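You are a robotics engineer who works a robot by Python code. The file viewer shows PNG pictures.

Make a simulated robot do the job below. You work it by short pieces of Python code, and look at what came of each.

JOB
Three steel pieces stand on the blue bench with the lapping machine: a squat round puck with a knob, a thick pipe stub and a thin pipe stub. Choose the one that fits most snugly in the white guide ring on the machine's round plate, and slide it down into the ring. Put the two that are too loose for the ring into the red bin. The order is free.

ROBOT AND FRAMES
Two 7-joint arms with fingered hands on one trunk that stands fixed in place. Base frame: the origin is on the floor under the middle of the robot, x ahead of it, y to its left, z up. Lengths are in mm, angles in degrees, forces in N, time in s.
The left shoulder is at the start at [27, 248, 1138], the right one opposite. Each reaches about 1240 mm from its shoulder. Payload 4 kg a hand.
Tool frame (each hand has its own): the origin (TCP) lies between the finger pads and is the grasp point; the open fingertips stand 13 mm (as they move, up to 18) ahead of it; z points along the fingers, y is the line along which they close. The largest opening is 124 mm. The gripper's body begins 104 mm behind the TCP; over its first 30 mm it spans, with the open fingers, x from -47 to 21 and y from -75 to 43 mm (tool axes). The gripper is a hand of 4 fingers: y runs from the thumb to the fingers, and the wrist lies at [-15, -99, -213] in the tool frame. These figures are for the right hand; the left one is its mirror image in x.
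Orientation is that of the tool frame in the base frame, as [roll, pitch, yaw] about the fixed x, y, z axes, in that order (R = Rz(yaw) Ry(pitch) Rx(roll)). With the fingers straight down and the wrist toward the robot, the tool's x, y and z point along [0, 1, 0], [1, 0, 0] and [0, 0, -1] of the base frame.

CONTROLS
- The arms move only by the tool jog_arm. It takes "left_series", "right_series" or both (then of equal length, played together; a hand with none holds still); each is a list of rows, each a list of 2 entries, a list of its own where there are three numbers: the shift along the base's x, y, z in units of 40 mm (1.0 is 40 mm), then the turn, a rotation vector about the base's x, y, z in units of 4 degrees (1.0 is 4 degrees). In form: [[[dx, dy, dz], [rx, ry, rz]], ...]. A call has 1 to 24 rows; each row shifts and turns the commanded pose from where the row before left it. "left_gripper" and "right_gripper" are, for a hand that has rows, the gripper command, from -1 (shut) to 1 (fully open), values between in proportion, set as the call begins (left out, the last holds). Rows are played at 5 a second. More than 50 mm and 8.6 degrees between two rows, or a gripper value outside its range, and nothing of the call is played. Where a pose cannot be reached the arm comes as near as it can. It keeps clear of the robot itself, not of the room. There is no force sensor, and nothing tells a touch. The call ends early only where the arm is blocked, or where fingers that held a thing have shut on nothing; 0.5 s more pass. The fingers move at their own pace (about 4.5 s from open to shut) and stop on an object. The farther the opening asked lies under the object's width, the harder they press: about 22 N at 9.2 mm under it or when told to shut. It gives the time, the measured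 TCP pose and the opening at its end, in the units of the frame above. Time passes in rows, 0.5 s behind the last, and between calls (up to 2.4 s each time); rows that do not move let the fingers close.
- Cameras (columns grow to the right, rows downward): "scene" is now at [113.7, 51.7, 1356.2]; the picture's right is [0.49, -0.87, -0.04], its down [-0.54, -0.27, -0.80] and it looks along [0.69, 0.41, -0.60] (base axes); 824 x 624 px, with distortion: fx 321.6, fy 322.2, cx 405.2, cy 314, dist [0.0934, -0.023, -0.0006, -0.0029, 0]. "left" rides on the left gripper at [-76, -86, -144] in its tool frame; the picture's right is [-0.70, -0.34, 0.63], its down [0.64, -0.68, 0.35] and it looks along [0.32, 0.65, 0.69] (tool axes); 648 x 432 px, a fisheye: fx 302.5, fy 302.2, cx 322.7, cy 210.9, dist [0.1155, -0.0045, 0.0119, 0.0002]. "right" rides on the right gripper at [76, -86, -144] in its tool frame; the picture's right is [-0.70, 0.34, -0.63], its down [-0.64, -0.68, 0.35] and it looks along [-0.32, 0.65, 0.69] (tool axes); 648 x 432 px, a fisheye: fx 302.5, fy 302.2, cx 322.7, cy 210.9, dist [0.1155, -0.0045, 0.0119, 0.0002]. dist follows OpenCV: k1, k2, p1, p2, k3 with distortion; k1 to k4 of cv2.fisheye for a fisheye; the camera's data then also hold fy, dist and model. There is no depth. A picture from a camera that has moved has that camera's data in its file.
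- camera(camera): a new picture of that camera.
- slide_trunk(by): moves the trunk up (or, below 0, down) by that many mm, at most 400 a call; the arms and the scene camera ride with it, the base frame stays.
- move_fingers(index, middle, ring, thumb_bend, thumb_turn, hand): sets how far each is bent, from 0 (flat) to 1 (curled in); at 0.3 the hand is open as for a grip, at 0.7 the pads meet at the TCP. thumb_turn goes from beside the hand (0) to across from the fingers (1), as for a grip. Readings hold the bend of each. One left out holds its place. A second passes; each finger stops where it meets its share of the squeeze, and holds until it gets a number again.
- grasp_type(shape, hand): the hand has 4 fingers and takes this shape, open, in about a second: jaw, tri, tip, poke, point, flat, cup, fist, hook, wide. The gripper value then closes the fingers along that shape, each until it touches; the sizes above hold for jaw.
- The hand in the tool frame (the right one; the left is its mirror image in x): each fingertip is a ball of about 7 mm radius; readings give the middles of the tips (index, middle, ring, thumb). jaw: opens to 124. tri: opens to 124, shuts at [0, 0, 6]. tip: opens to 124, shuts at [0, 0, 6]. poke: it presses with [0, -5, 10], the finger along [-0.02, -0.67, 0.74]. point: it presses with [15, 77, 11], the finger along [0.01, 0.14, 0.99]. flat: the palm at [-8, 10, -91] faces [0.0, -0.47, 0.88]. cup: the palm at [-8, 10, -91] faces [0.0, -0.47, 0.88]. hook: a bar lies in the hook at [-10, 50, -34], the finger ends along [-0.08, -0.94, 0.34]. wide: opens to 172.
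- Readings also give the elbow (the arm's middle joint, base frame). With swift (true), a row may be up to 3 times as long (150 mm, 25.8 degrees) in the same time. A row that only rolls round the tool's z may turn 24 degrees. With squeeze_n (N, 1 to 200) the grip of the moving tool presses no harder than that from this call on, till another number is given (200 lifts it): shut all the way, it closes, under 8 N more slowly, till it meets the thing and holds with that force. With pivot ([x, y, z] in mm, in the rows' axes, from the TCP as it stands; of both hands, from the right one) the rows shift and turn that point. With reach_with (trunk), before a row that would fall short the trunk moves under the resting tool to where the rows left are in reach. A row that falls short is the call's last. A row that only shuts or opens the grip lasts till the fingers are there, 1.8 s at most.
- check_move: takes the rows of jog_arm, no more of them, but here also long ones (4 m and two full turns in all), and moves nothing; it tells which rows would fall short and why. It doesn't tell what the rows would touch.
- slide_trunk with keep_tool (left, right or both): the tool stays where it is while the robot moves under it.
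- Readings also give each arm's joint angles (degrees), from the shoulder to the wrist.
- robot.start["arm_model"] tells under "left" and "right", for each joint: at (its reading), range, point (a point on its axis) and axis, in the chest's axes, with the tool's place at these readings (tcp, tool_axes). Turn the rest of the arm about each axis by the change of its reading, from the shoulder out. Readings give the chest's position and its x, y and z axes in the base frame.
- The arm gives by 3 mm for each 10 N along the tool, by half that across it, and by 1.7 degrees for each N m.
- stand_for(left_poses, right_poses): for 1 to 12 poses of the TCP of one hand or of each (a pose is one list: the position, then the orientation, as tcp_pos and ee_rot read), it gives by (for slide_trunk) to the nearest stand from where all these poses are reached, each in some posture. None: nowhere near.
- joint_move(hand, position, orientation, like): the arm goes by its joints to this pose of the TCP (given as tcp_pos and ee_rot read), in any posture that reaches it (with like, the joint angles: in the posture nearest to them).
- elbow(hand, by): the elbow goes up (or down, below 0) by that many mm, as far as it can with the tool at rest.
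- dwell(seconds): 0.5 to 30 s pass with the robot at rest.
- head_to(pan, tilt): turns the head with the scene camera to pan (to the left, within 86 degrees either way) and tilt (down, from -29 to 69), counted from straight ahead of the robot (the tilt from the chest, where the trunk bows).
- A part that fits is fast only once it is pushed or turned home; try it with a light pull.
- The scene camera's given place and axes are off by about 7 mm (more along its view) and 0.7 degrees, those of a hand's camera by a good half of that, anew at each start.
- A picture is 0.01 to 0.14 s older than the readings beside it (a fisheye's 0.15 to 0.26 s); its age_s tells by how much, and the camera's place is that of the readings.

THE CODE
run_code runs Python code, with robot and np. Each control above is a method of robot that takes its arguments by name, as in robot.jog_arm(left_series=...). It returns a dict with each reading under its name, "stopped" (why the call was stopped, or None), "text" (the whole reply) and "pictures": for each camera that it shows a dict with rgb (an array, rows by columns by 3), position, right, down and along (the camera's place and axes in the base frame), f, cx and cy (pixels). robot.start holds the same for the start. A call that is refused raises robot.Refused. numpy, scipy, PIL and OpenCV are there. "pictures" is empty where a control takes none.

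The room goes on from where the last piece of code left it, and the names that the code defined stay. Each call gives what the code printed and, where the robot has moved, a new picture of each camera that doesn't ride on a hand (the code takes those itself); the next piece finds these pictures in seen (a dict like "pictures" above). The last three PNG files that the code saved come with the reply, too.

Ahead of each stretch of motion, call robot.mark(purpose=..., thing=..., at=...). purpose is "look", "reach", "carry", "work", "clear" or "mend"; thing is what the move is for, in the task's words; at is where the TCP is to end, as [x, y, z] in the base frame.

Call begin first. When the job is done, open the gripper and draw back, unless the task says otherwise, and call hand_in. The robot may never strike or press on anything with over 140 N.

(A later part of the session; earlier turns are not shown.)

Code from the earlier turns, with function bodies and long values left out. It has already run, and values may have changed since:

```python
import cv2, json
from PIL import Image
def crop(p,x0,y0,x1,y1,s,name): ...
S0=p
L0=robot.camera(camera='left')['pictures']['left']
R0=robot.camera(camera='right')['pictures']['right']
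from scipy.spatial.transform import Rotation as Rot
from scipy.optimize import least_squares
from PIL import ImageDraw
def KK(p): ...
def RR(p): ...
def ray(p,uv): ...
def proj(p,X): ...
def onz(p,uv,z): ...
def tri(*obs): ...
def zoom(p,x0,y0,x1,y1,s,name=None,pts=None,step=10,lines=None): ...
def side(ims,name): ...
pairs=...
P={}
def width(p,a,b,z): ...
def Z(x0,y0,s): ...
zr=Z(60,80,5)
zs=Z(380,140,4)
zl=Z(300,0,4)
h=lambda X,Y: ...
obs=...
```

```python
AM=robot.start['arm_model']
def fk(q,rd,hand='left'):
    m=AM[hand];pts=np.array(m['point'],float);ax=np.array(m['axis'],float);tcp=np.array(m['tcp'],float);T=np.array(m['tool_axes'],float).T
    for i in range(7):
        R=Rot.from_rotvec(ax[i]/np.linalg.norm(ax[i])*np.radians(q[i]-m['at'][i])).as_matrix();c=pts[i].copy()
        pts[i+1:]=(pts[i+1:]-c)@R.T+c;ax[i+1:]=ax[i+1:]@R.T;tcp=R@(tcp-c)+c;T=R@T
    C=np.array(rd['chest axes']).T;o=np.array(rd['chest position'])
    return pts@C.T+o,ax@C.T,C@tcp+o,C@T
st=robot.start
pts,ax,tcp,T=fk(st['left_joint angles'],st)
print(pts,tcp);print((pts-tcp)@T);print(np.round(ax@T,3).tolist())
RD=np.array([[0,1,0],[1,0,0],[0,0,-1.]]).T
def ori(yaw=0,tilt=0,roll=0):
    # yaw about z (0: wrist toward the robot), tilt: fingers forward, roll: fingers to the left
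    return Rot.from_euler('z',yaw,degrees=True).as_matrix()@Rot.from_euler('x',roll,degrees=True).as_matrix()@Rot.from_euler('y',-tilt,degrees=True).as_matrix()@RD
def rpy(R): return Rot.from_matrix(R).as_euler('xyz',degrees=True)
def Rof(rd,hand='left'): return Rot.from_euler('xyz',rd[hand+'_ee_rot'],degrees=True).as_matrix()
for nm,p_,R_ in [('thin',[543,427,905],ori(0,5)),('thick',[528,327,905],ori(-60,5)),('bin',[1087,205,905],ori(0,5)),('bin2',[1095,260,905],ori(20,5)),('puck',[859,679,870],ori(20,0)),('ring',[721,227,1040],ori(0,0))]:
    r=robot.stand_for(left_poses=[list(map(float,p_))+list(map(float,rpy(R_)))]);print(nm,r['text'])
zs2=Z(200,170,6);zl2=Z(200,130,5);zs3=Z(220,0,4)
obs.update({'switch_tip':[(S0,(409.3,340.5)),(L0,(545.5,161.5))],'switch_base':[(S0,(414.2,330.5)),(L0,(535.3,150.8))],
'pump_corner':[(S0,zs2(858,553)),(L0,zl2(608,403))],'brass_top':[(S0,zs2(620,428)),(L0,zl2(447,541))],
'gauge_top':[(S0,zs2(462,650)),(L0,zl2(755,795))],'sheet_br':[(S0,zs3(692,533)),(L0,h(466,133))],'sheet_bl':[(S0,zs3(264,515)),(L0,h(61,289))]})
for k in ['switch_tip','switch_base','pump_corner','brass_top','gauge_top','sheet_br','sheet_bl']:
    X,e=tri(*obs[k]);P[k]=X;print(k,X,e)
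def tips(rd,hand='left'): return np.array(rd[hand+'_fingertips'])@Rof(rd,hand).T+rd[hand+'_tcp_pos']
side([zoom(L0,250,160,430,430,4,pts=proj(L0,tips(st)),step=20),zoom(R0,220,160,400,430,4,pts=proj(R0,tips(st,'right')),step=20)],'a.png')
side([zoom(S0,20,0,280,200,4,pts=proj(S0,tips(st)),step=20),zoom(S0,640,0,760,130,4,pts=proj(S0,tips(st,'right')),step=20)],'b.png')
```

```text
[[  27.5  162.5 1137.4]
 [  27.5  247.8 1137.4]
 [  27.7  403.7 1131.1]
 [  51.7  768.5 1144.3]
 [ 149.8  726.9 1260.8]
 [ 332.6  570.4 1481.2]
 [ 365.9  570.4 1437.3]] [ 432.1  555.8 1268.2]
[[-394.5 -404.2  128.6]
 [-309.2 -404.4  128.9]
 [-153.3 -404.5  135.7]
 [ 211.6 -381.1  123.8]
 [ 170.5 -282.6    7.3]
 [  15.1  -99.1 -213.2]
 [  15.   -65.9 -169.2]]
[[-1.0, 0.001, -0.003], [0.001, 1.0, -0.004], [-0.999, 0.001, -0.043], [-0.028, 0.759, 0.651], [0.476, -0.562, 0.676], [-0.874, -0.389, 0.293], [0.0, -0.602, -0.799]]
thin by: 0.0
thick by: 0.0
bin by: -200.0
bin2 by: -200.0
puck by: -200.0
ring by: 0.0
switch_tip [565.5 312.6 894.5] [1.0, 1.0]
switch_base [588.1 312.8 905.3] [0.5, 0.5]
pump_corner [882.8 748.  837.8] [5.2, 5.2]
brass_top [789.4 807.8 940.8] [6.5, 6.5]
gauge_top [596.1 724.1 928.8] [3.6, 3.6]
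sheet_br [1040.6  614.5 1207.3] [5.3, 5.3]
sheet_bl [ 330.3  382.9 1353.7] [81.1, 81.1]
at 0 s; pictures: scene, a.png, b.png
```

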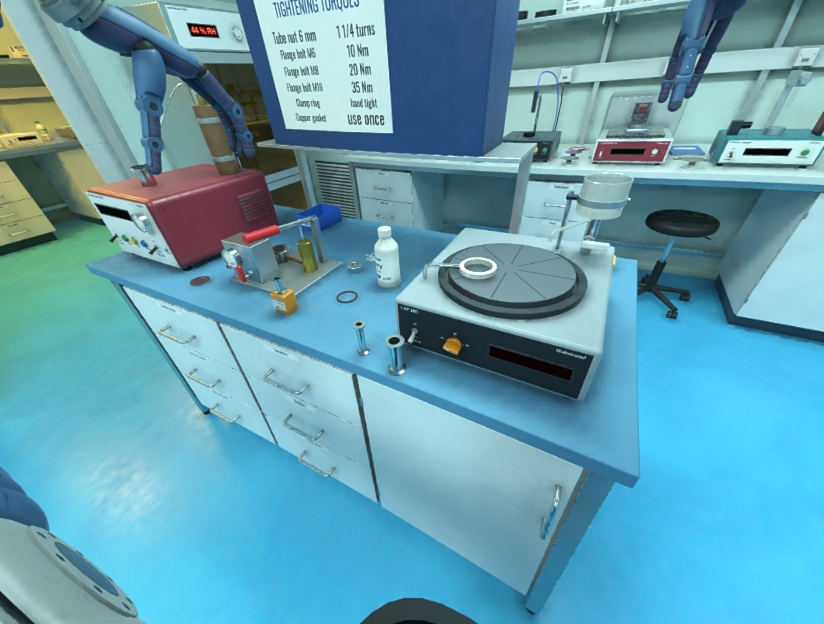

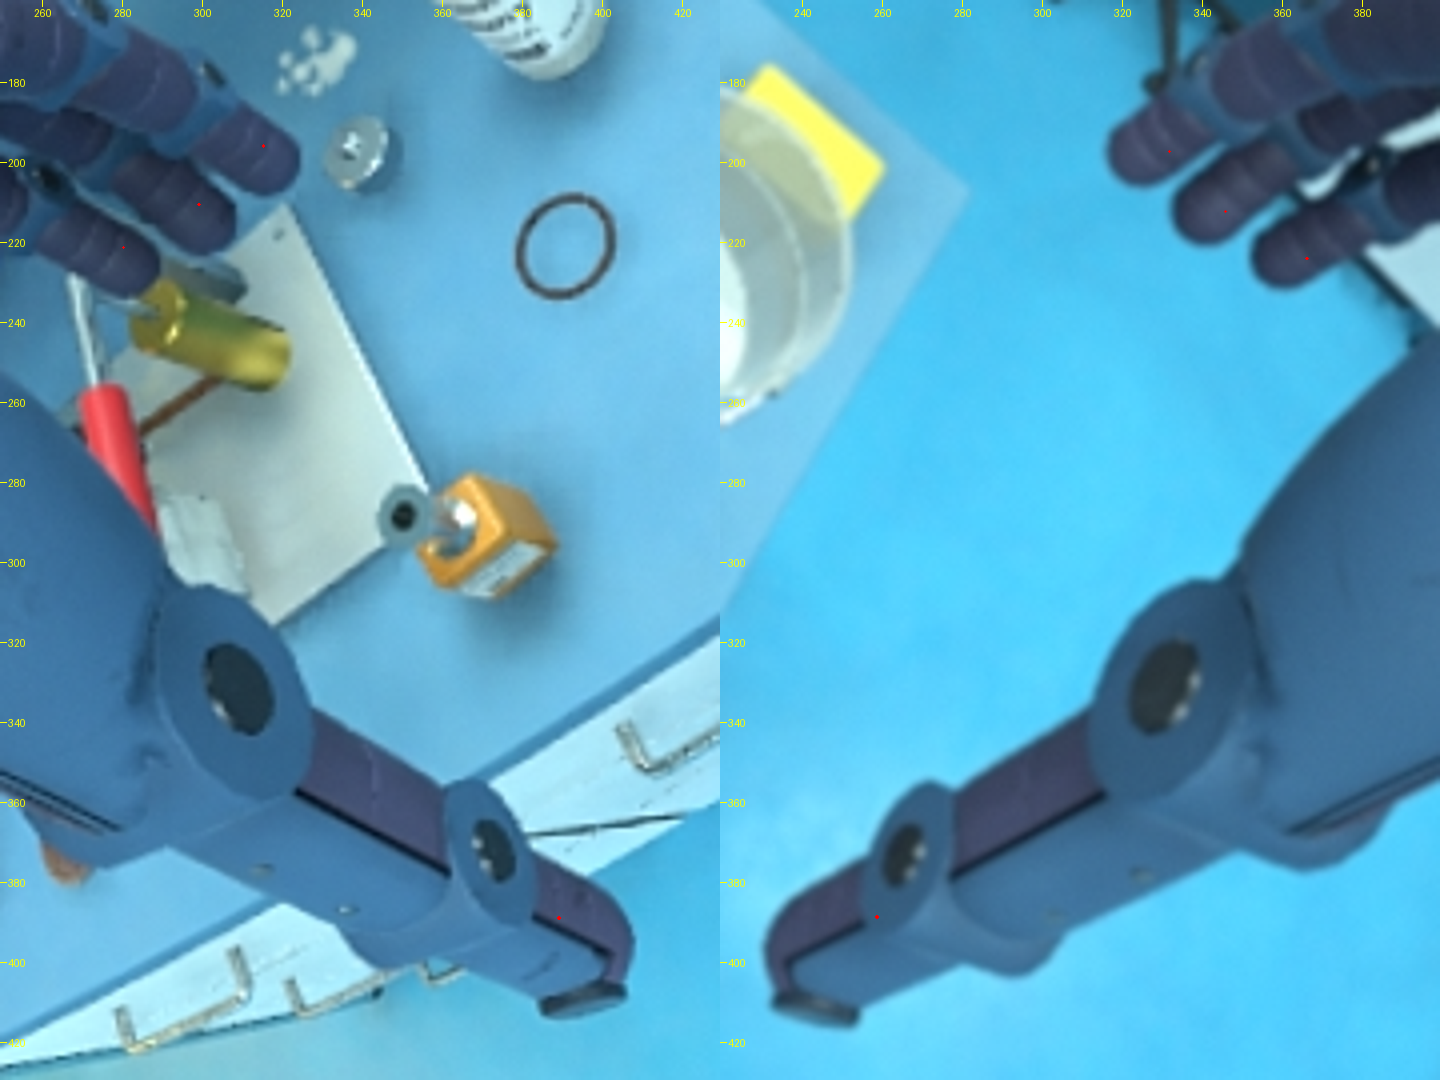

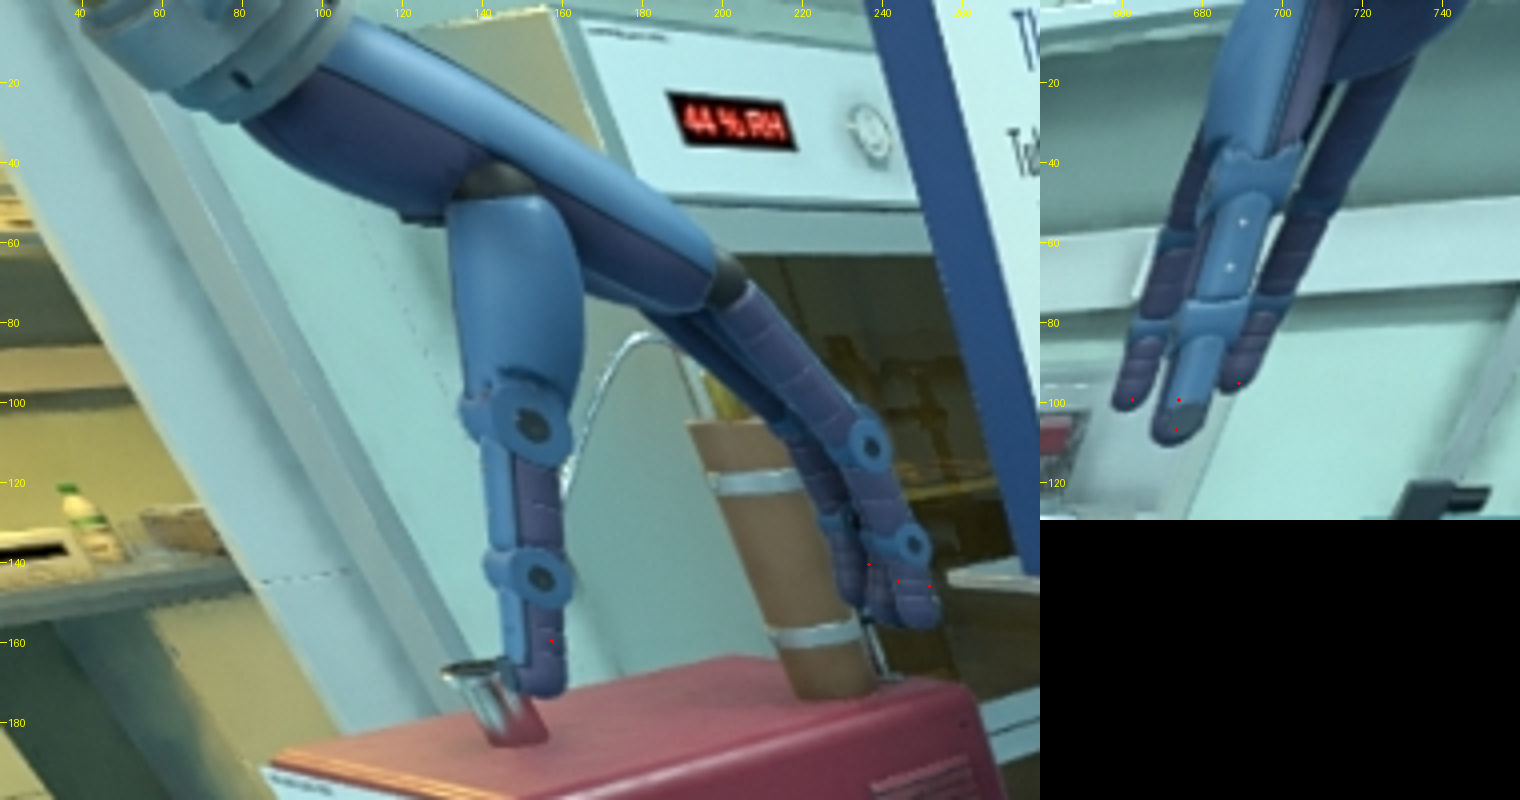

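```python
CMD={'p':np.array(st['left_tcp_pos'],float),'R':Rof(st)}
def row(p0,R0_,p1,R1): return [list(map(float,(np.array(p1)-p0)/40)),list(map(float,np.degrees(Rot.from_matrix(R1@R0_.T).as_rotvec())/4))]
def chk(poses):
    p,R=CMD['p'],CMD['R'];rows=[]
    for q,Q in poses: rows.append(row(p,R,q,Q));p,R=np.array(q,float),Q
    r=robot.check_move(left_series=rows);return r
print(chk([([543,427,1000],ori(0,5)),([543,427,905],ori(0,5)),([543,427,1120],ori(0,5)),([1000,205,1100],ori(0,5)),([1087,205,1000],ori(0,5)),([1087,205,905],ori(0,5))])['text'])
print(chk([([543,427,1000],ori(0,5)),([859,679,1000],ori(20,0)),([859,679,865],ori(20,0))])['text'])
for t in (5,10,15,20,25):
    print(t,robot.stand_for(left_poses=[[1087,205,905]+list(map(float,rpy(ori(0,t))))])['text'],robot.stand_for(right_poses=[[1087,205,905]+list(map(float,rpy(ori(20,t))))])['text'])
for y in (0,20,30,45):
  for t in (0,10):
    print(y,t,robot.stand_for(left_poses=[[859,679,865]+list(map(float,rpy(ori(y,t))))])['text'])
print(np.linalg.norm(pts[3]-pts[1]),np.linalg.norm(pts[5]-pts[3]))
```

```text
every row is in reach
left fingertips at the last pose, as now bent (base frame): [[1155.0, 196.0, 907.0], [1155.0, 213.0, 907.0], [1156.0, 230.0, 912.0], [1017.0, 204.0, 899.0]]
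every row is in reach
left fingertips at the last pose, as now bent (base frame): [[925.0, 694.0, 861.0], [920.0, 710.0, 861.0], [915.0, 726.0, 866.0], [793.0, 654.0, 865.0]]
5 by: -200.0 by: None
10 by: -200.0 by: None
15 by: -200.0 by: None
20 by: -200.0 by: -200.0
25 by: -200.0 by: -200.0
0 0 by: -200.0
0 10 by: -100.0
20 0 by: -200.0
20 10 by: 0.0
30 0 by: -200.0
30 10 by: 0.0
45 0 by: -200.0
45 10 by: 0.0
521.323787038596 481.34845268210563
at 0 s; pictures: scene
```

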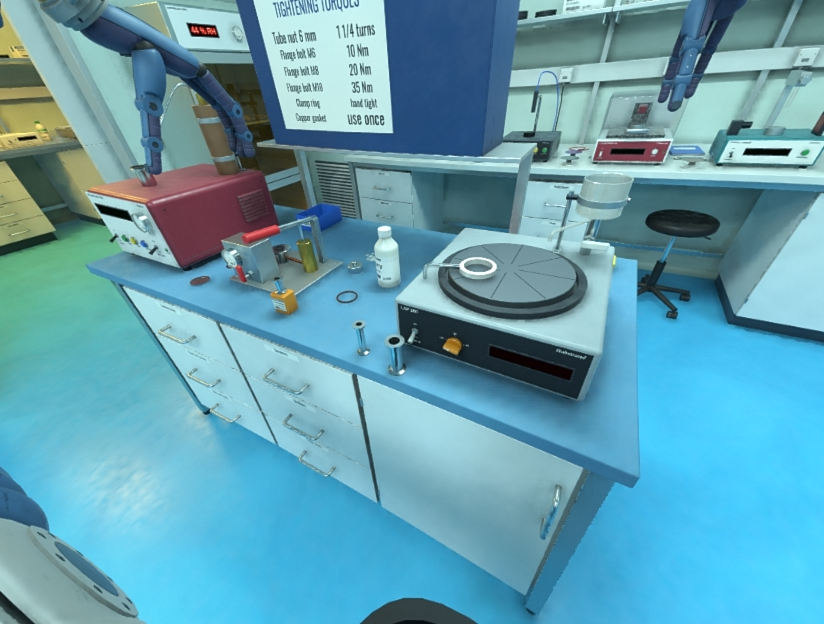

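```python
from scipy.interpolate import PchipInterpolator, CubicSpline
def plan(way,v=38,w=6.5,blend=25,ramp=2.0,start=None,nmin=2):
    """way: list of (pos, R); polyline with rounded corners, eased at both ends"""
    p0,R0_=start if start else (CMD['p'],CMD['R'])
    Ps=[np.array(p0,float)]+[np.array(a,float) for a,_ in way];Rs=[R0_]+[b for _,b in way]
    X=np.array([np.r_[p,np.degrees(Rot.from_matrix(R@R0_.T).as_rotvec())] for p,R in zip(Ps,Rs)])
    seg=lambda D:np.maximum(np.linalg.norm(D[:,:3],axis=1),np.linalg.norm(D[:,3:],axis=1)*v/w)
    s=np.r_[0,np.cumsum(seg(np.diff(X,axis=0))+1e-9)]
    u=np.linspace(0,s[-1],max(int(s[-1]),2)+1);D=np.array([np.interp(u,s,X[:,k]) for k in range(6)]).T
    b=int(blend)
    if b>0 and len(way)>1:
        Dp=np.r_[np.repeat(D[:1],2*b,0),D,np.repeat(D[-1:],2*b,0)];ker=np.ones(2*b+1)/(2*b+1)
        D=np.array([np.convolve(Dp[:,k],ker,'valid') for k in range(6)]).T
    s=np.r_[0,np.cumsum(seg(np.diff(D,axis=0))+1e-9)];Ltot=s[-1]
    n=nmin
    while True:
        k=np.arange(n)+.5;wt=np.minimum(1,np.minimum(k,n-k)/ramp)
        if wt.sum()*v>=Ltot:break
        n+=1
    t=np.cumsum(wt)/wt.sum()*Ltot
    O=np.array([np.interp(t,s,D[:,k]) for k in range(6)]).T
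    return [(o[:3],Rot.from_rotvec(np.radians(o[3:])).as_matrix()@R0_) for o in O]
def show(r):
    print('t',r['time_s'],'stopped',r['stopped'],'tcp',r['left_tcp_pos'],'rot',r['left_ee_rot'],'cmd',CMD['p'],rpy(CMD['R']),'w',r['left_grip_width'])
    print(' tips',r['left_fingertips'],'bend',r['left_bend'],'\n q',r['left_joint angles'],'elbow',r['left_elbow'],'chest',r['chest position'])
def play(poses,grip=None,**kw):
    global last
    p,R=CMD['p'],CMD['R'];rows=[]
    for q,Q in poses: rows.append(row(p,R,q,Q));p,R=np.array(q,float),Q
    assert len(rows)<=24,len(rows)
    if grip is not None: kw['left_gripper']=float(grip)
    r=robot.jog_arm(left_series=rows,**kw);CMD['p'],CMD['R']=p,R;last=r;show(r)
    if r['stopped']: print(r['text'])
    return r
G=lambda mm: mm/62-1
def cam(n): return robot.camera(camera=n)['pictures'][n]
ps=plan([([535,435,1060],ori(0,8)),([541,427,975],ori(0,8))],blend=40)
print(len(ps),chk(ps)['text'])
robot.mark(purpose='reach',thing='thin pipe stub',at=[543,427,903])
r1=play(ps,grip=G(72))
print(r1['text'],r1['pictures'].keys())
L1=cam('left');S1=cam('scene')
zoom(L1,0,0,648,432,2,'a.png',step=50,pts=proj(L1,[P['thin_top'],P['thick_top'],P['thin_bot'],P['thick_bot'],P['switch_tip'],P['mach_corner']]))
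zoom(S1,0,40,480,400,3,'b.png',step=20,pts=proj(S1,tips(r1)))
```

```text
12 every row is in reach
left fingertips at the last pose, as now bent (base frame): [[609.0, 418.0, 981.0], [609.0, 435.0, 981.0], [609.0, 452.0, 986.0], [472.0, 426.0, 965.0]]
t 3.8 stopped None tcp [538.0, 427.3, 975.1] rot [172.1, 0.0, 90.1] cmd [541. 427. 975.] [172.   0.  90.] w 71.0
 tips [[-8.1, 43.0, 4.9], [8.8, 43.0, 4.5], [25.4, 43.1, -0.3], [0.3, -42.9, 4.8]] bend [0.47, 0.47, 0.47, 0.47, 0.99] 
 q [-11.0, 88.4, 22.2, 138.2, 58.7, -66.3, 53.8] elbow [61.5, 766.3, 1131.2] chest [-7.7, 3.4, 1138.5]
time_s: 3.8
left_tcp_pos: [538.0, 427.3, 975.1]
left_ee_rot: [172.1, 0.0, 90.1]
left_grip_width: 71.0
left_shape: jaw
left_bend: [0.47, 0.47, 0.47, 0.47, 0.99]
left_fingertips: [[-8.1, 43.0, 4.9], [8.8, 43.0, 4.5], [25.4, 43.1, -0.3], [0.3, -42.9, 4.8]]
left_joint angles: [-11.0, 88.4, 22.2, 138.2, 58.7, -66.3, 53.8]
left_elbow: [61.5, 766.3, 1131.2]
right_tcp_pos: [868.5, -4.9, 1284.9]
right_ee_rot: [-179.7, 0.1, 90.0]
right_grip_width: 123.9
right_shape: jaw
right_bend: [0.3, 0.3, 0.3, 0.3, 0.98]
right_fingertips: [[8.1, 69.3, 4.3], [-8.2, 68.4, 4.7], [-26.4, 69.7, -0.2], [-0.2, -68.8, 1.5]]
right_joint angles: [122.8, 19.0, -93.2, 71.9, -96.1, 81.6, -126.3]
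right_elbow: [472.4, -383.8, 1373.9]
left joints allow a turn about the tool's z of: [220.0, -120.0]
trunk travel left (down, up): [-298.0, 180.0]
chest position: [-7.7, 3.4, 1138.5]
chest axes: [[0.9965, -0.0003, -0.0834], [0.0, 1.0, -0.0032], [0.0834, 0.0032, 0.9965]]
head pan, tilt: [29.3, 32.6] dict_keys([])
at 4 s; pictures: scene, a.png, b.png
```

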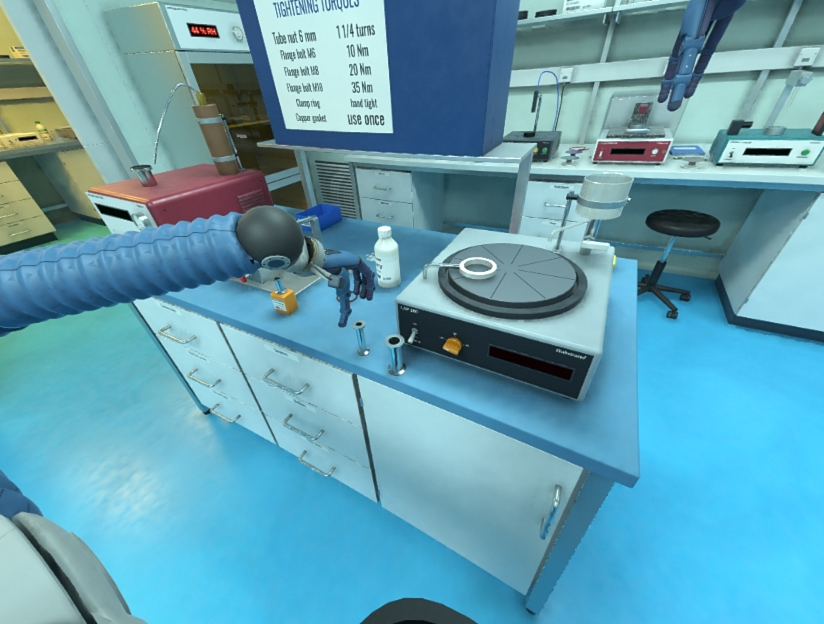

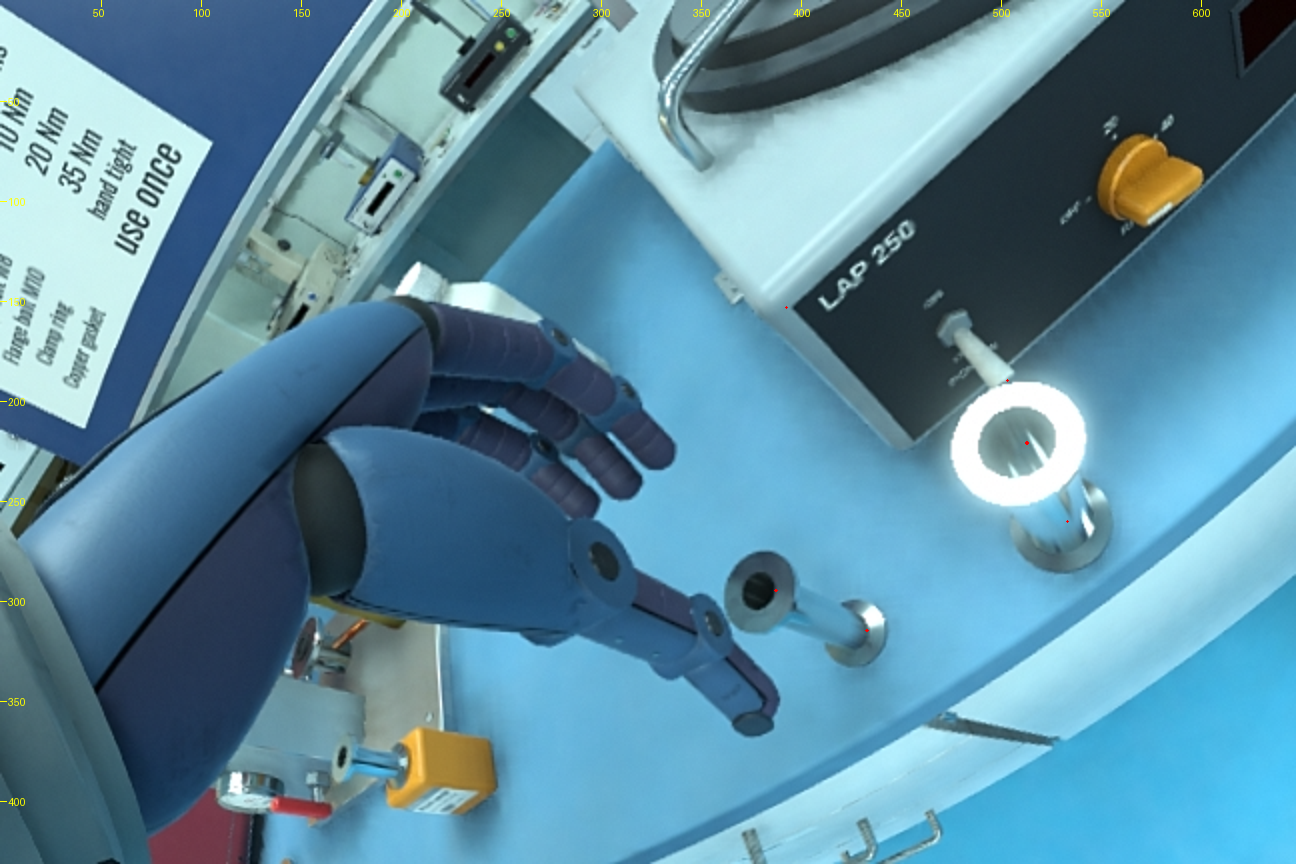

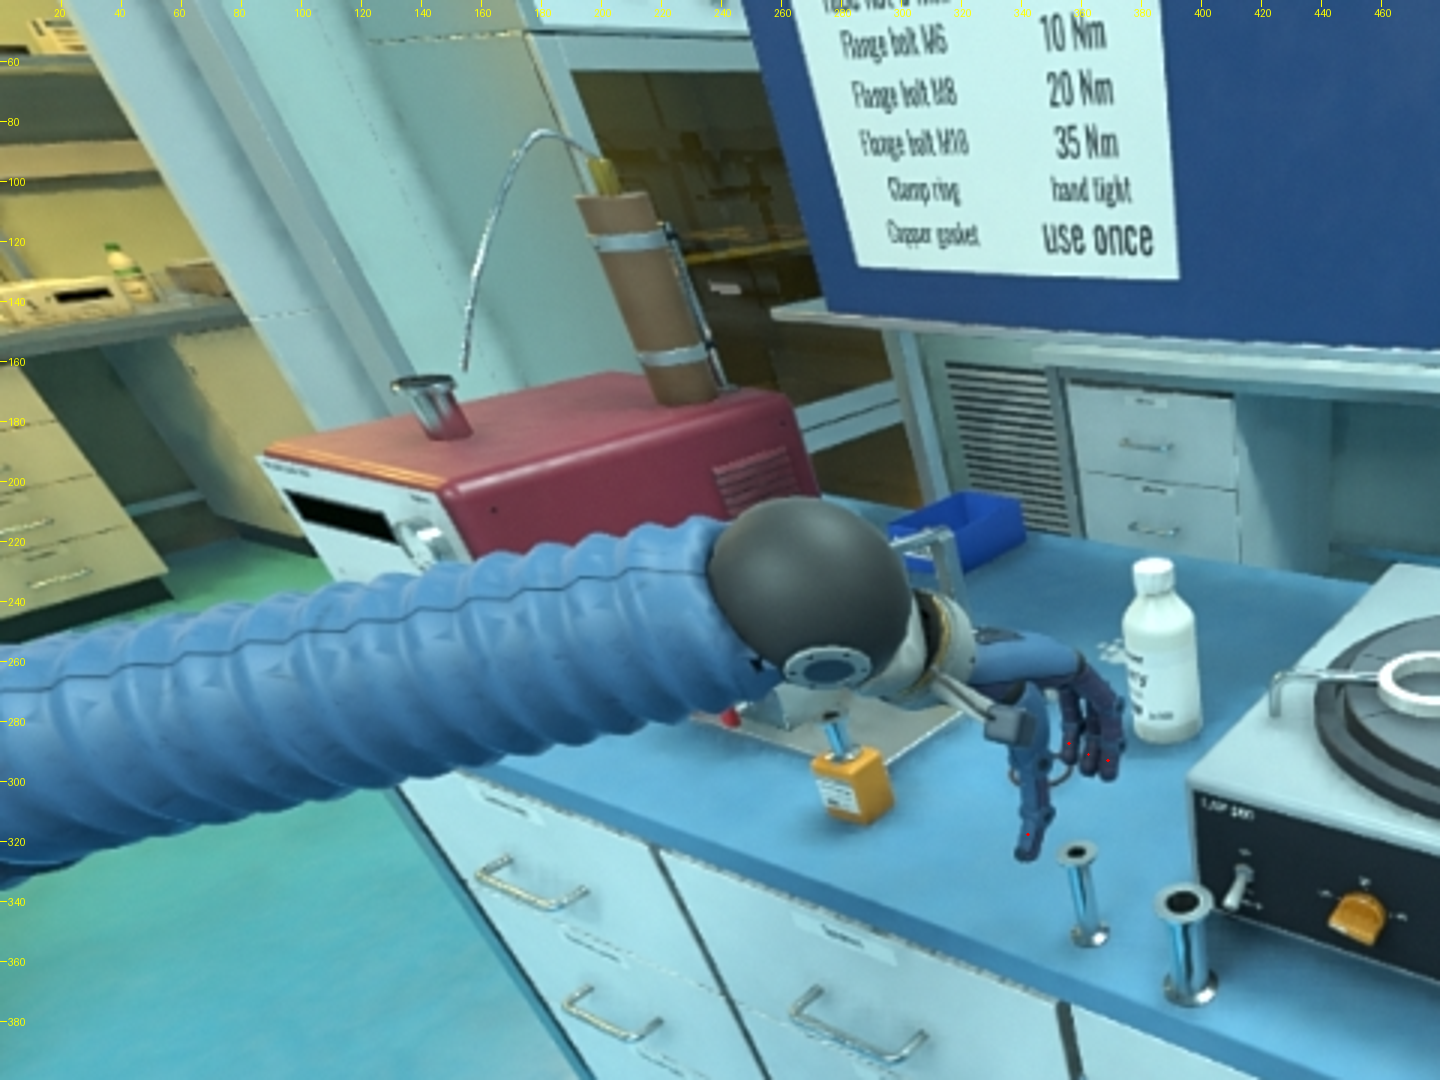

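```python
rr=robot.camera(camera='left');print(rr.keys());print(rr['text'])
L1b=rr['pictures']['left'];print(L1['position'],L1b['position'],L1['along'].tolist(),L1b['along'].tolist())
print(np.abs(L1['rgb'].astype(int)-L1b['rgb']).mean())
L1=L1b
zoom(L1,350,140,570,345,6,'a.png')
zoom(L1,80,0,400,170,4.5,'b.png',step=20)
side([zoom(L1,150,340,260,420,6),zoom(L1,540,0,648,120,6)],'c.png')
```

```text
dict_keys(['stopped', 'text', 'taken', 'pictures'])
taken
[ 432.8  351.7 1106.1] [ 432.8  351.7 1106.1] [0.7386, 0.3164, -0.5954] [0.7386, 0.3164, -0.5954]
0.979317891708581
at 4 s; pictures: a.png, b.png, c.png
```

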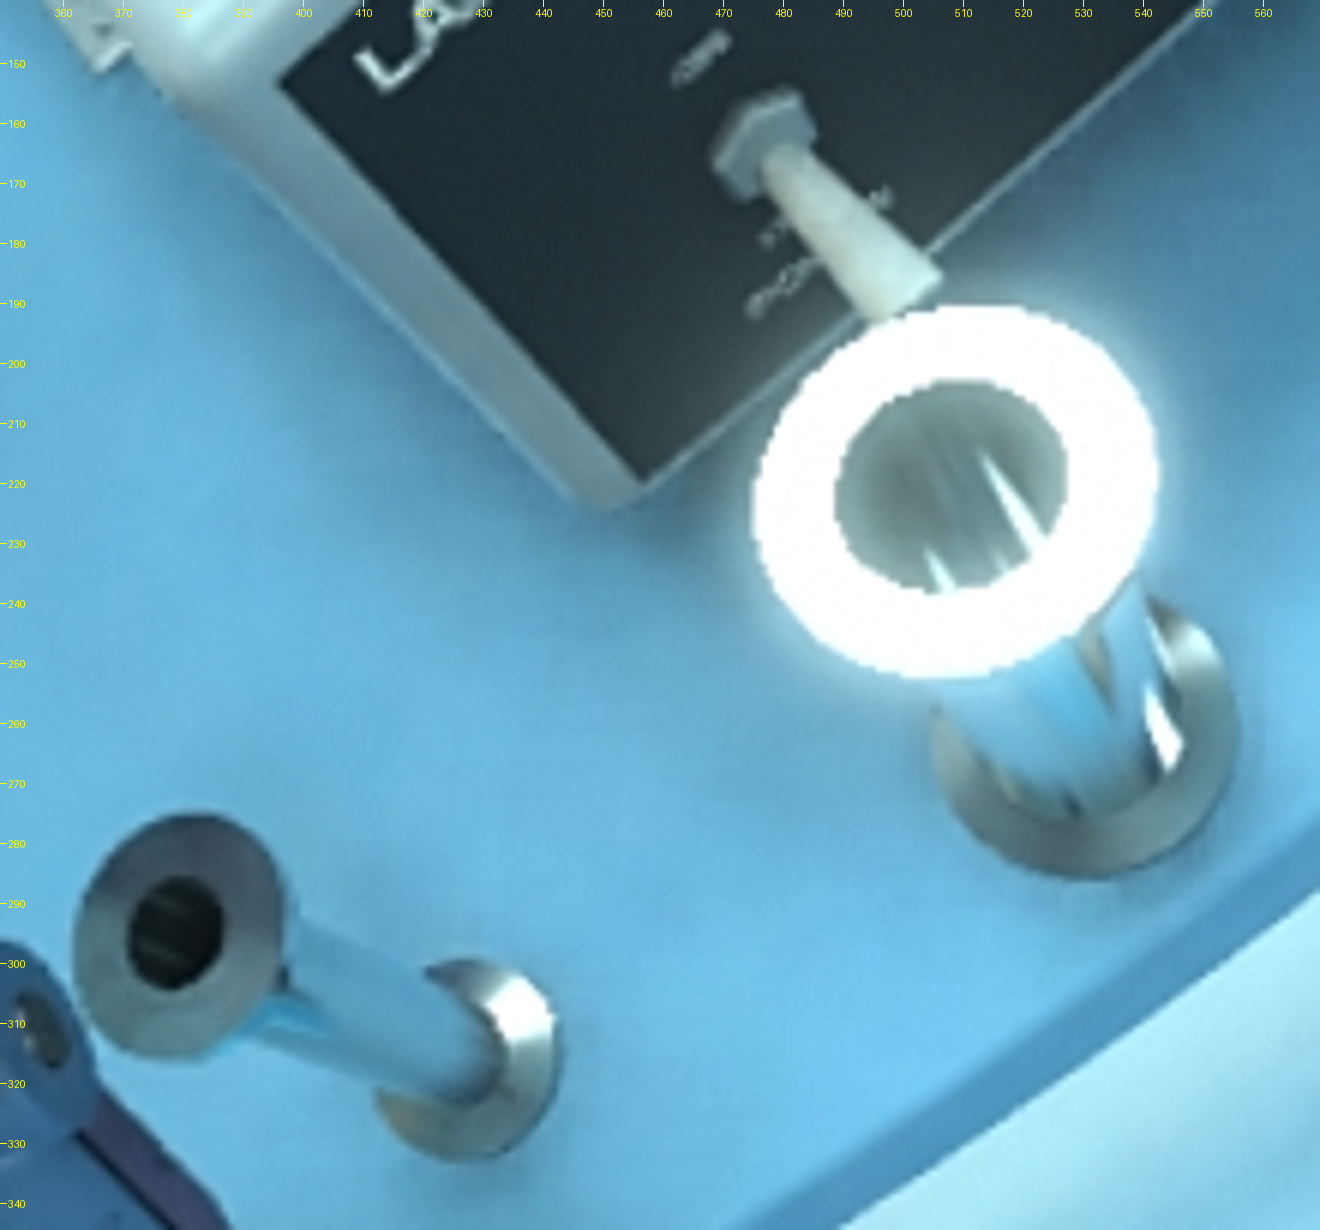

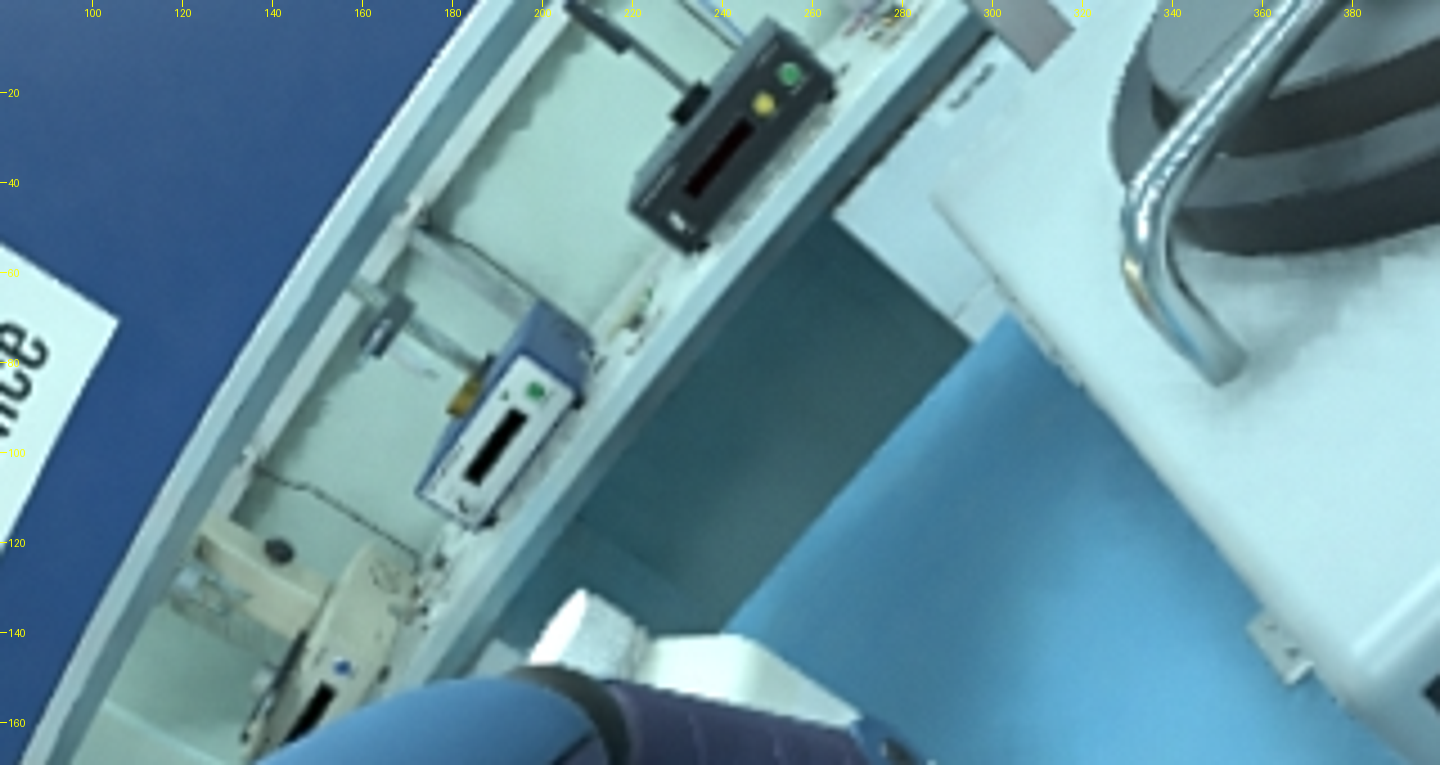

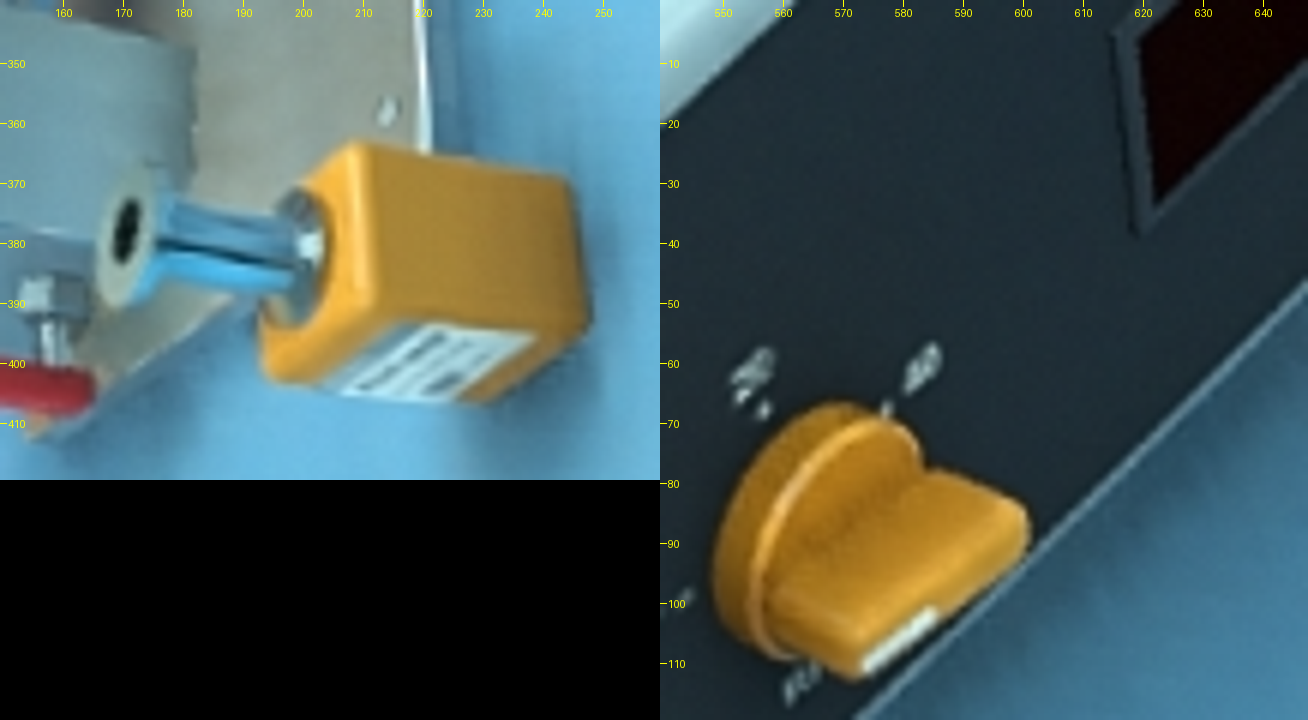

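```python
for p_,n_,c_ in [(S0,'S0','S'),(L0,'L0','L'),(R0,'R0','R'),(L1,'L1','L'),(S1,'S1','S')]: p_['name']=n_;p_['cam']=c_
for k,(a,b) in pairs.items(): obs[k]=[(S0,a),(L0,b)]
obs.pop('sheet_bl');obs.pop('mach_corner');obs.pop('knob')
z1=Z(350,140,6);z2=Z(80,0,4.5);z3=Z(150,340,6);z4=Z(540-110,0,6)
obs['thin_top'].append((L1,z1(176,932)));obs['thick_top'].append((L1,z1(951,485)))
obs['thin_bot'].append((L1,z1(467,1060)));obs['thick_bot'].append((L1,z1(1085,735)))
obs['switch_tip']=[(S0,(409.3,341.3)),(L0,(546.3,162.5)),(L1,z1(908,295))];obs['switch_base'].append((L1,z1(770,148)))
obs['gauge_top'].append((L1,z3(125,230)));obs['sheet_br'].append((L1,z2(119,320)))
obs['panel_tl']=[(S0,zs(72,652)),(L0,zl(848,590)),(L1,z1(276,84))]
obs['panel_bl']=[(L0,zl(887,708)),(L1,z1(645,485))]
obs['disp_bl']=[(S0,zs(436,861)),(L0,zl(1208,357)),(L1,z4(1153,209))]
obs['disp_tl']=[(S0,zs(440,823)),(L0,zl(1210,322)),(L1,z4(1138,42))]
obs['green']=[(S0,zs3(1298,601)),(L1,z2(790,73))]
obs['yellow']=[(S0,zs3(1261,600)),(L1,z2(764,104))]
obs['cap'].append((L1,z2(560,628)))
SIG={'mach_back_left':2,'cap':1.5,'cup_top':2,'nozzle':1.5,'brass_top':1.2,'switch_tip':1.2,'shelf_back':1.5,'shelf_front':1,'bench_corner':1,'post_base':1,'post_top':1}
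def adj(p,m,e=None):
    q=dict(p);R=RR(p);pos=p['position']+R.T@m[:3];R=Rot.from_rotvec(np.radians(m[3:])).as_matrix()@R
    if e is not None: pos=pos+e[:3];R=R@Rot.from_rotvec(np.radians(e[3:])).as_matrix()
    q['position']=pos;q['right'],q['down'],q['along']=R;return q
FIX=[]  # (picture, 3D point, pixel, sigma)
def cons(X):
    r=[*(X['thin_top'][:2]-X['thin_bot'][:2])/.4,*(X['thick_top'][:2]-X['thick_bot'][:2])/.4,(X['thin_bot'][2]-X['thick_bot'][2])/.5,
      (X['oring'][2]-X['thick_bot'][2])/1.5,(X['bench_corner'][2]+2-X['thick_bot'][2])/1.5,*(X['panel_tl'][:2]-X['panel_bl'][:2])/.5,
      *(X['post_top'][:2]-X['post_base'][:2])/1,(X['shelf_front'][2]-X['shelf_back'][2])/2,*(X['disp_tl'][:2]-X['disp_bl'][:2])/.5]
    return r
MT={c:np.zeros(6) for c in 'SLR'};EE={}
def BA(verbose=True):
    keys=list(obs);pics={}
    for k in keys:
        for p,_ in obs[k]: pics[p['name']]=p
    for f in FIX: pics[f[0]['name']]=f[0]
    names=list(pics)
    by={n:[(i,uv,SIG.get(k,.6)) for i,k in enumerate(keys) for p,uv in obs[k] if p['name']==n] for n in names}
    x0=np.r_[np.concatenate([MT[c] for c in 'SLR']),np.zeros(6*len(names)),np.concatenate([tri(*[(adj(p,MT[p['cam']]),uv) for p,uv in obs[k]])[0] for k in keys])]
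    def un(x): return dict(zip('SLR',x[:18].reshape(3,6))),dict(zip(names,x[18:18+6*len(names)].reshape(-1,6))),x[18+6*len(names):].reshape(-1,3)
    def f(x):
        m,e,X=un(x);r=[m['S']/[4,4,7,.45,.45,.45],m['L']/[2.2,2.2,3.5,.25,.25,.25],m['R']/[2.2,2.2,3.5,.25,.25,.25]]
        for n in names:
            r.append(e[n]/[.6,.6,.6,.08,.08,.08]);q=adj(pics[n],m[pics[n]['cam']],e[n])
            if by[n]:
                idx=[b[0] for b in by[n]];r.append(((np.atleast_2d(proj(q,X[idx]))-np.array([b[1] for b in by[n]]))/np.array([b[2] for b in by[n]])[:,None]).ravel())
            for p,Y,uv,s in FIX:
                if p['name']==n: r.append((proj(q,Y)-uv)/s)
        r.append(cons(dict(zip(keys,X))));return np.concatenate(r)
    s=least_squares(f,x0,loss='soft_l1',f_scale=2,x_scale='jac');m,e,X=un(s.x);MT.update(m);EE.update(e)
    sd=np.sqrt(np.diag(np.linalg.pinv(s.jac.T@s.jac)));_,_,SX=un(sd)
    print('cost',s.cost,len(s.fun)-len(x0),{c:np.round(m[c],2).tolist() for c in m})
    for k,x,sx in zip(keys,X,SX):
        P[k]=x
        if verbose is True or k in verbose: print(k,x,'+-',sx,[round(float(np.linalg.norm(proj(C(p),x)-uv)),1) for p,uv in obs[k]])
def C(p): return adj(p,MT[p['cam']],EE.get(p.get('name')))
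BA()
```

```text
cost 11.758519560146238 69 {'S': [-1.24, -0.51, 6.82, -0.56, 0.34, -0.73], 'L': [-0.34, 0.67, -0.29, 0.19, 0.03, 0.11], 'R': [1.02, 0.68, 0.97, 0.07, -0.19, 0.02]}
mach_back_left [998.1 362.8 985.4] +- [5.5 4.1 5.4] [0.9, 0.6, 0.1]
post_top [ 934.9  106.6 1121.3] +- [3.7 2.4 3.3] [0.7, 0.2]
post_base [934.8 106.4 984.3] +- [3.7 2.4 4.1] [0.6, 0.2]
nozzle [ 822.8  116.9 1054.3] +- [3.5 2.6 4.3] [0.1, 0.0]
cup_top [ 922.    49.  1154.8] +- [4.6 2.8 5. ] [0.9, 0.5]
bench_corner [1242.5  -93.6  849.3] +- [6.2 3.9 3.4] [0.6, 0.5]
shelf_front [1040.8  248.5 1162.6] +- [5.3 3.5 3.6] [0.3, 0.2]
shelf_back [1238.4  250.4 1162.3] +- [9.9 4.5 3.9] [0.6, 0.2]
plate_c [ 756.9  176.9 1010.6] +- [3.5 2.3 3.1] [0.1, 0.1]
switch_tip [559.7 316.6 905.6] +- [3.5 2.2 4.4] [0.3, 0.8, 0.5]
switch_base [582.6 316.7 916.6] +- [3.  2.  3.2] [0.2, 0.7, 0.3]
pump_corner [863.7 738.8 860.8] +- [5.8 4.3 5.7] [0.2, 0.2]
brass_top [772.  794.1 962.5] +- [8.3 7.4 7.7] [0.7, 0.5]
gauge_top [585.7 713.5 950.6] +- [3.1 2.8 3. ] [0.3, 0.1, 0.1]
sheet_br [1042.1  616.8 1210.7] +- [4.7 3.3 2.9] [0.1, 0.1, 0.1]
thin_top [538.1 428.8 930.3] +- [2.8 2.2 2.8] [0.1, 0.1, 0.0]
thick_top [523.7 331.6 930.5] +- [2.7 2.  2.9] [0.1, 0.0, 0.1]
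ring [ 715.9  232.  1024.9] +- [3.3 2.2 3. ] [0.2, 0.2]
puck [842.3 673.6 876.2] +- [5.3 3.7 5.2] [0.3, 0.3]
thin_bot [538.1 428.8 851.2] +- [2.8 2.2 3.1] [0.3, 0.2, 0.2]
thick_bot [523.7 331.6 851.2] +- [2.7 2.  3.1] [0.0, 0.5, 0.3]
oring [706.1 603.  851.1] +- [3.5 2.8 3.3] [0.2, 0.1]
cap [ 824.6  529.5 1022.8] +- [6.1 3.5 3.7] [0.7, 0.5, 0.6]
panel_tl [584.6 356.6 977. ] +- [2.9 2.  2.7] [0.8, 0.3, 0.3]
panel_bl [584.5 356.4 873.1] +- [2.9 2.1 3.5] [0.8, 0.0]
disp_bl [584.3 156.3 911.7] +- [2.7 2.1 2.9] [0.2, 0.9, 0.4]
disp_tl [584.2 156.3 936.9] +- [2.7 2.1 2.8] [0.2, 0.3, 0.2]
green [2404.3  401.5  926.8] +- [45.4  7.9  9.4] [0.1, 0.1]
yellow [2409.   454.2  926.1] +- [46.5  8.7  9.5] [0.0, 0.0]
at 4 s; pictures: none, as the robot has not moved
```

```python
def circ(c,r,n=60): a=np.linspace(0,2*np.pi,n);return np.array(c)+np.c_[r*np.cos(a),r*np.sin(a),0*a]
cS,cL0,cL1,cR=C(S0),C(L0),C(L1),C(R0)
print('ring inner',width(cS,(463.5,265.2),(492.2,265.2),P['ring'][2]),'outer',width(cS,(459,265.2),(496.4,265.2),P['ring'][2]))
print('puck',width(cS,(347.2,265.5),(361.7,263),P['puck'][2]))
print(tri((cL0,zl(488,38)),(cR,zr(590,358))))
for z in (900,910,920):
    print(z,[onz(cR,zr(*q),z) for q in [(298,87),(590,358),(460,505),(115,198)]])
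print('floor corners',[onz(cR,zr(*q),853) for q in [(280,180),(525,405)]])
print('mach back edge',[onz(cR,zr(*q),983) for q in [(0,100),(115,205),(460,505)]])
print('box corner',onz(cS,zs3(1052,622),1162.5),onz(cS,zs3(1130,568),1162.5))
d=ray(cS,zs3(1200,650));print('shelf under',cS['position']+d*(1041-cS['position'][0])/d[0])
print('cup',width(cS,zs(817,156),zs(1015,156),1155))
zoom(L1,350,140,570,345,6,'a.png',lines=[proj(cL1,circ(P[k],r)) for k,r in [('thin_top',15),('thin_bot',15),('thick_top',20),('thick_bot',20)]]+[proj(cL1,circ(P['thin_bot']+[0,0,3],8.5)),proj(cL1,circ(P['thick_bot']+[0,0,3],14))])
side([zoom(S0,445,245,510,295,11,lines=[proj(cS,circ(P['ring'],r)) for r in (29,38)]),zoom(L0,470,10,540,75,10,lines=[proj(cL0,circ(P['ring'],r)) for r in (29,38)])],'b.png')
pk=P['puck']
side([zoom(S0,335,250,375,285,16,lines=[proj(cS,circ(c,24)) for c in (pk-[0,0,2],[pk[0],pk[1],850])]),zoom(L0,320,180,360,215,16,lines=[proj(cL0,circ(c,24)) for c in (pk-[0,0,2],[pk[0],pk[1],850])])],'c.png')
```

```text
ring inner 58.84292685125803 outer 76.68493059739137
puck 46.73188292161192
(array([1124. ,  164.5,  910.4]), [0.3, 0.3])
900 [array([1132.5,  325.5,  900. ]), array([1130.6,  166.1,  900. ]), array([1045.3,  159.1,  900. ]), array([1044.2,  328.7,  900. ])]
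910 [array([1125.9,  320.7,  910. ]), array([1124. ,  164.3,  910. ]), array([1040.3,  157.4,  910. ]), array([1039.2,  323.9,  910. ])]
920 [array([1119.2,  315.9,  920. ]), array([1117.4,  162.5,  920. ]), array([1035.4,  155.8,  920. ]), array([1034.3,  319. ,  920. ])]
floor corners [array([1124.1,  317.8,  853. ]), array([1122.7,  178.4,  853. ])]
mach back edge [array([1000.6,  336.7,  983. ]), array([1001.5,  286.4,  983. ]), array([1004.1,  145.3,  983. ])]
box corner [1055.3  348.7 1162.5] [1243.2  350.5 1162.5]
shelf under [1041.   247.2 1152.5]
cup 84.20514873417247
at 4 s; pictures: a.png, b.png, c.png
```

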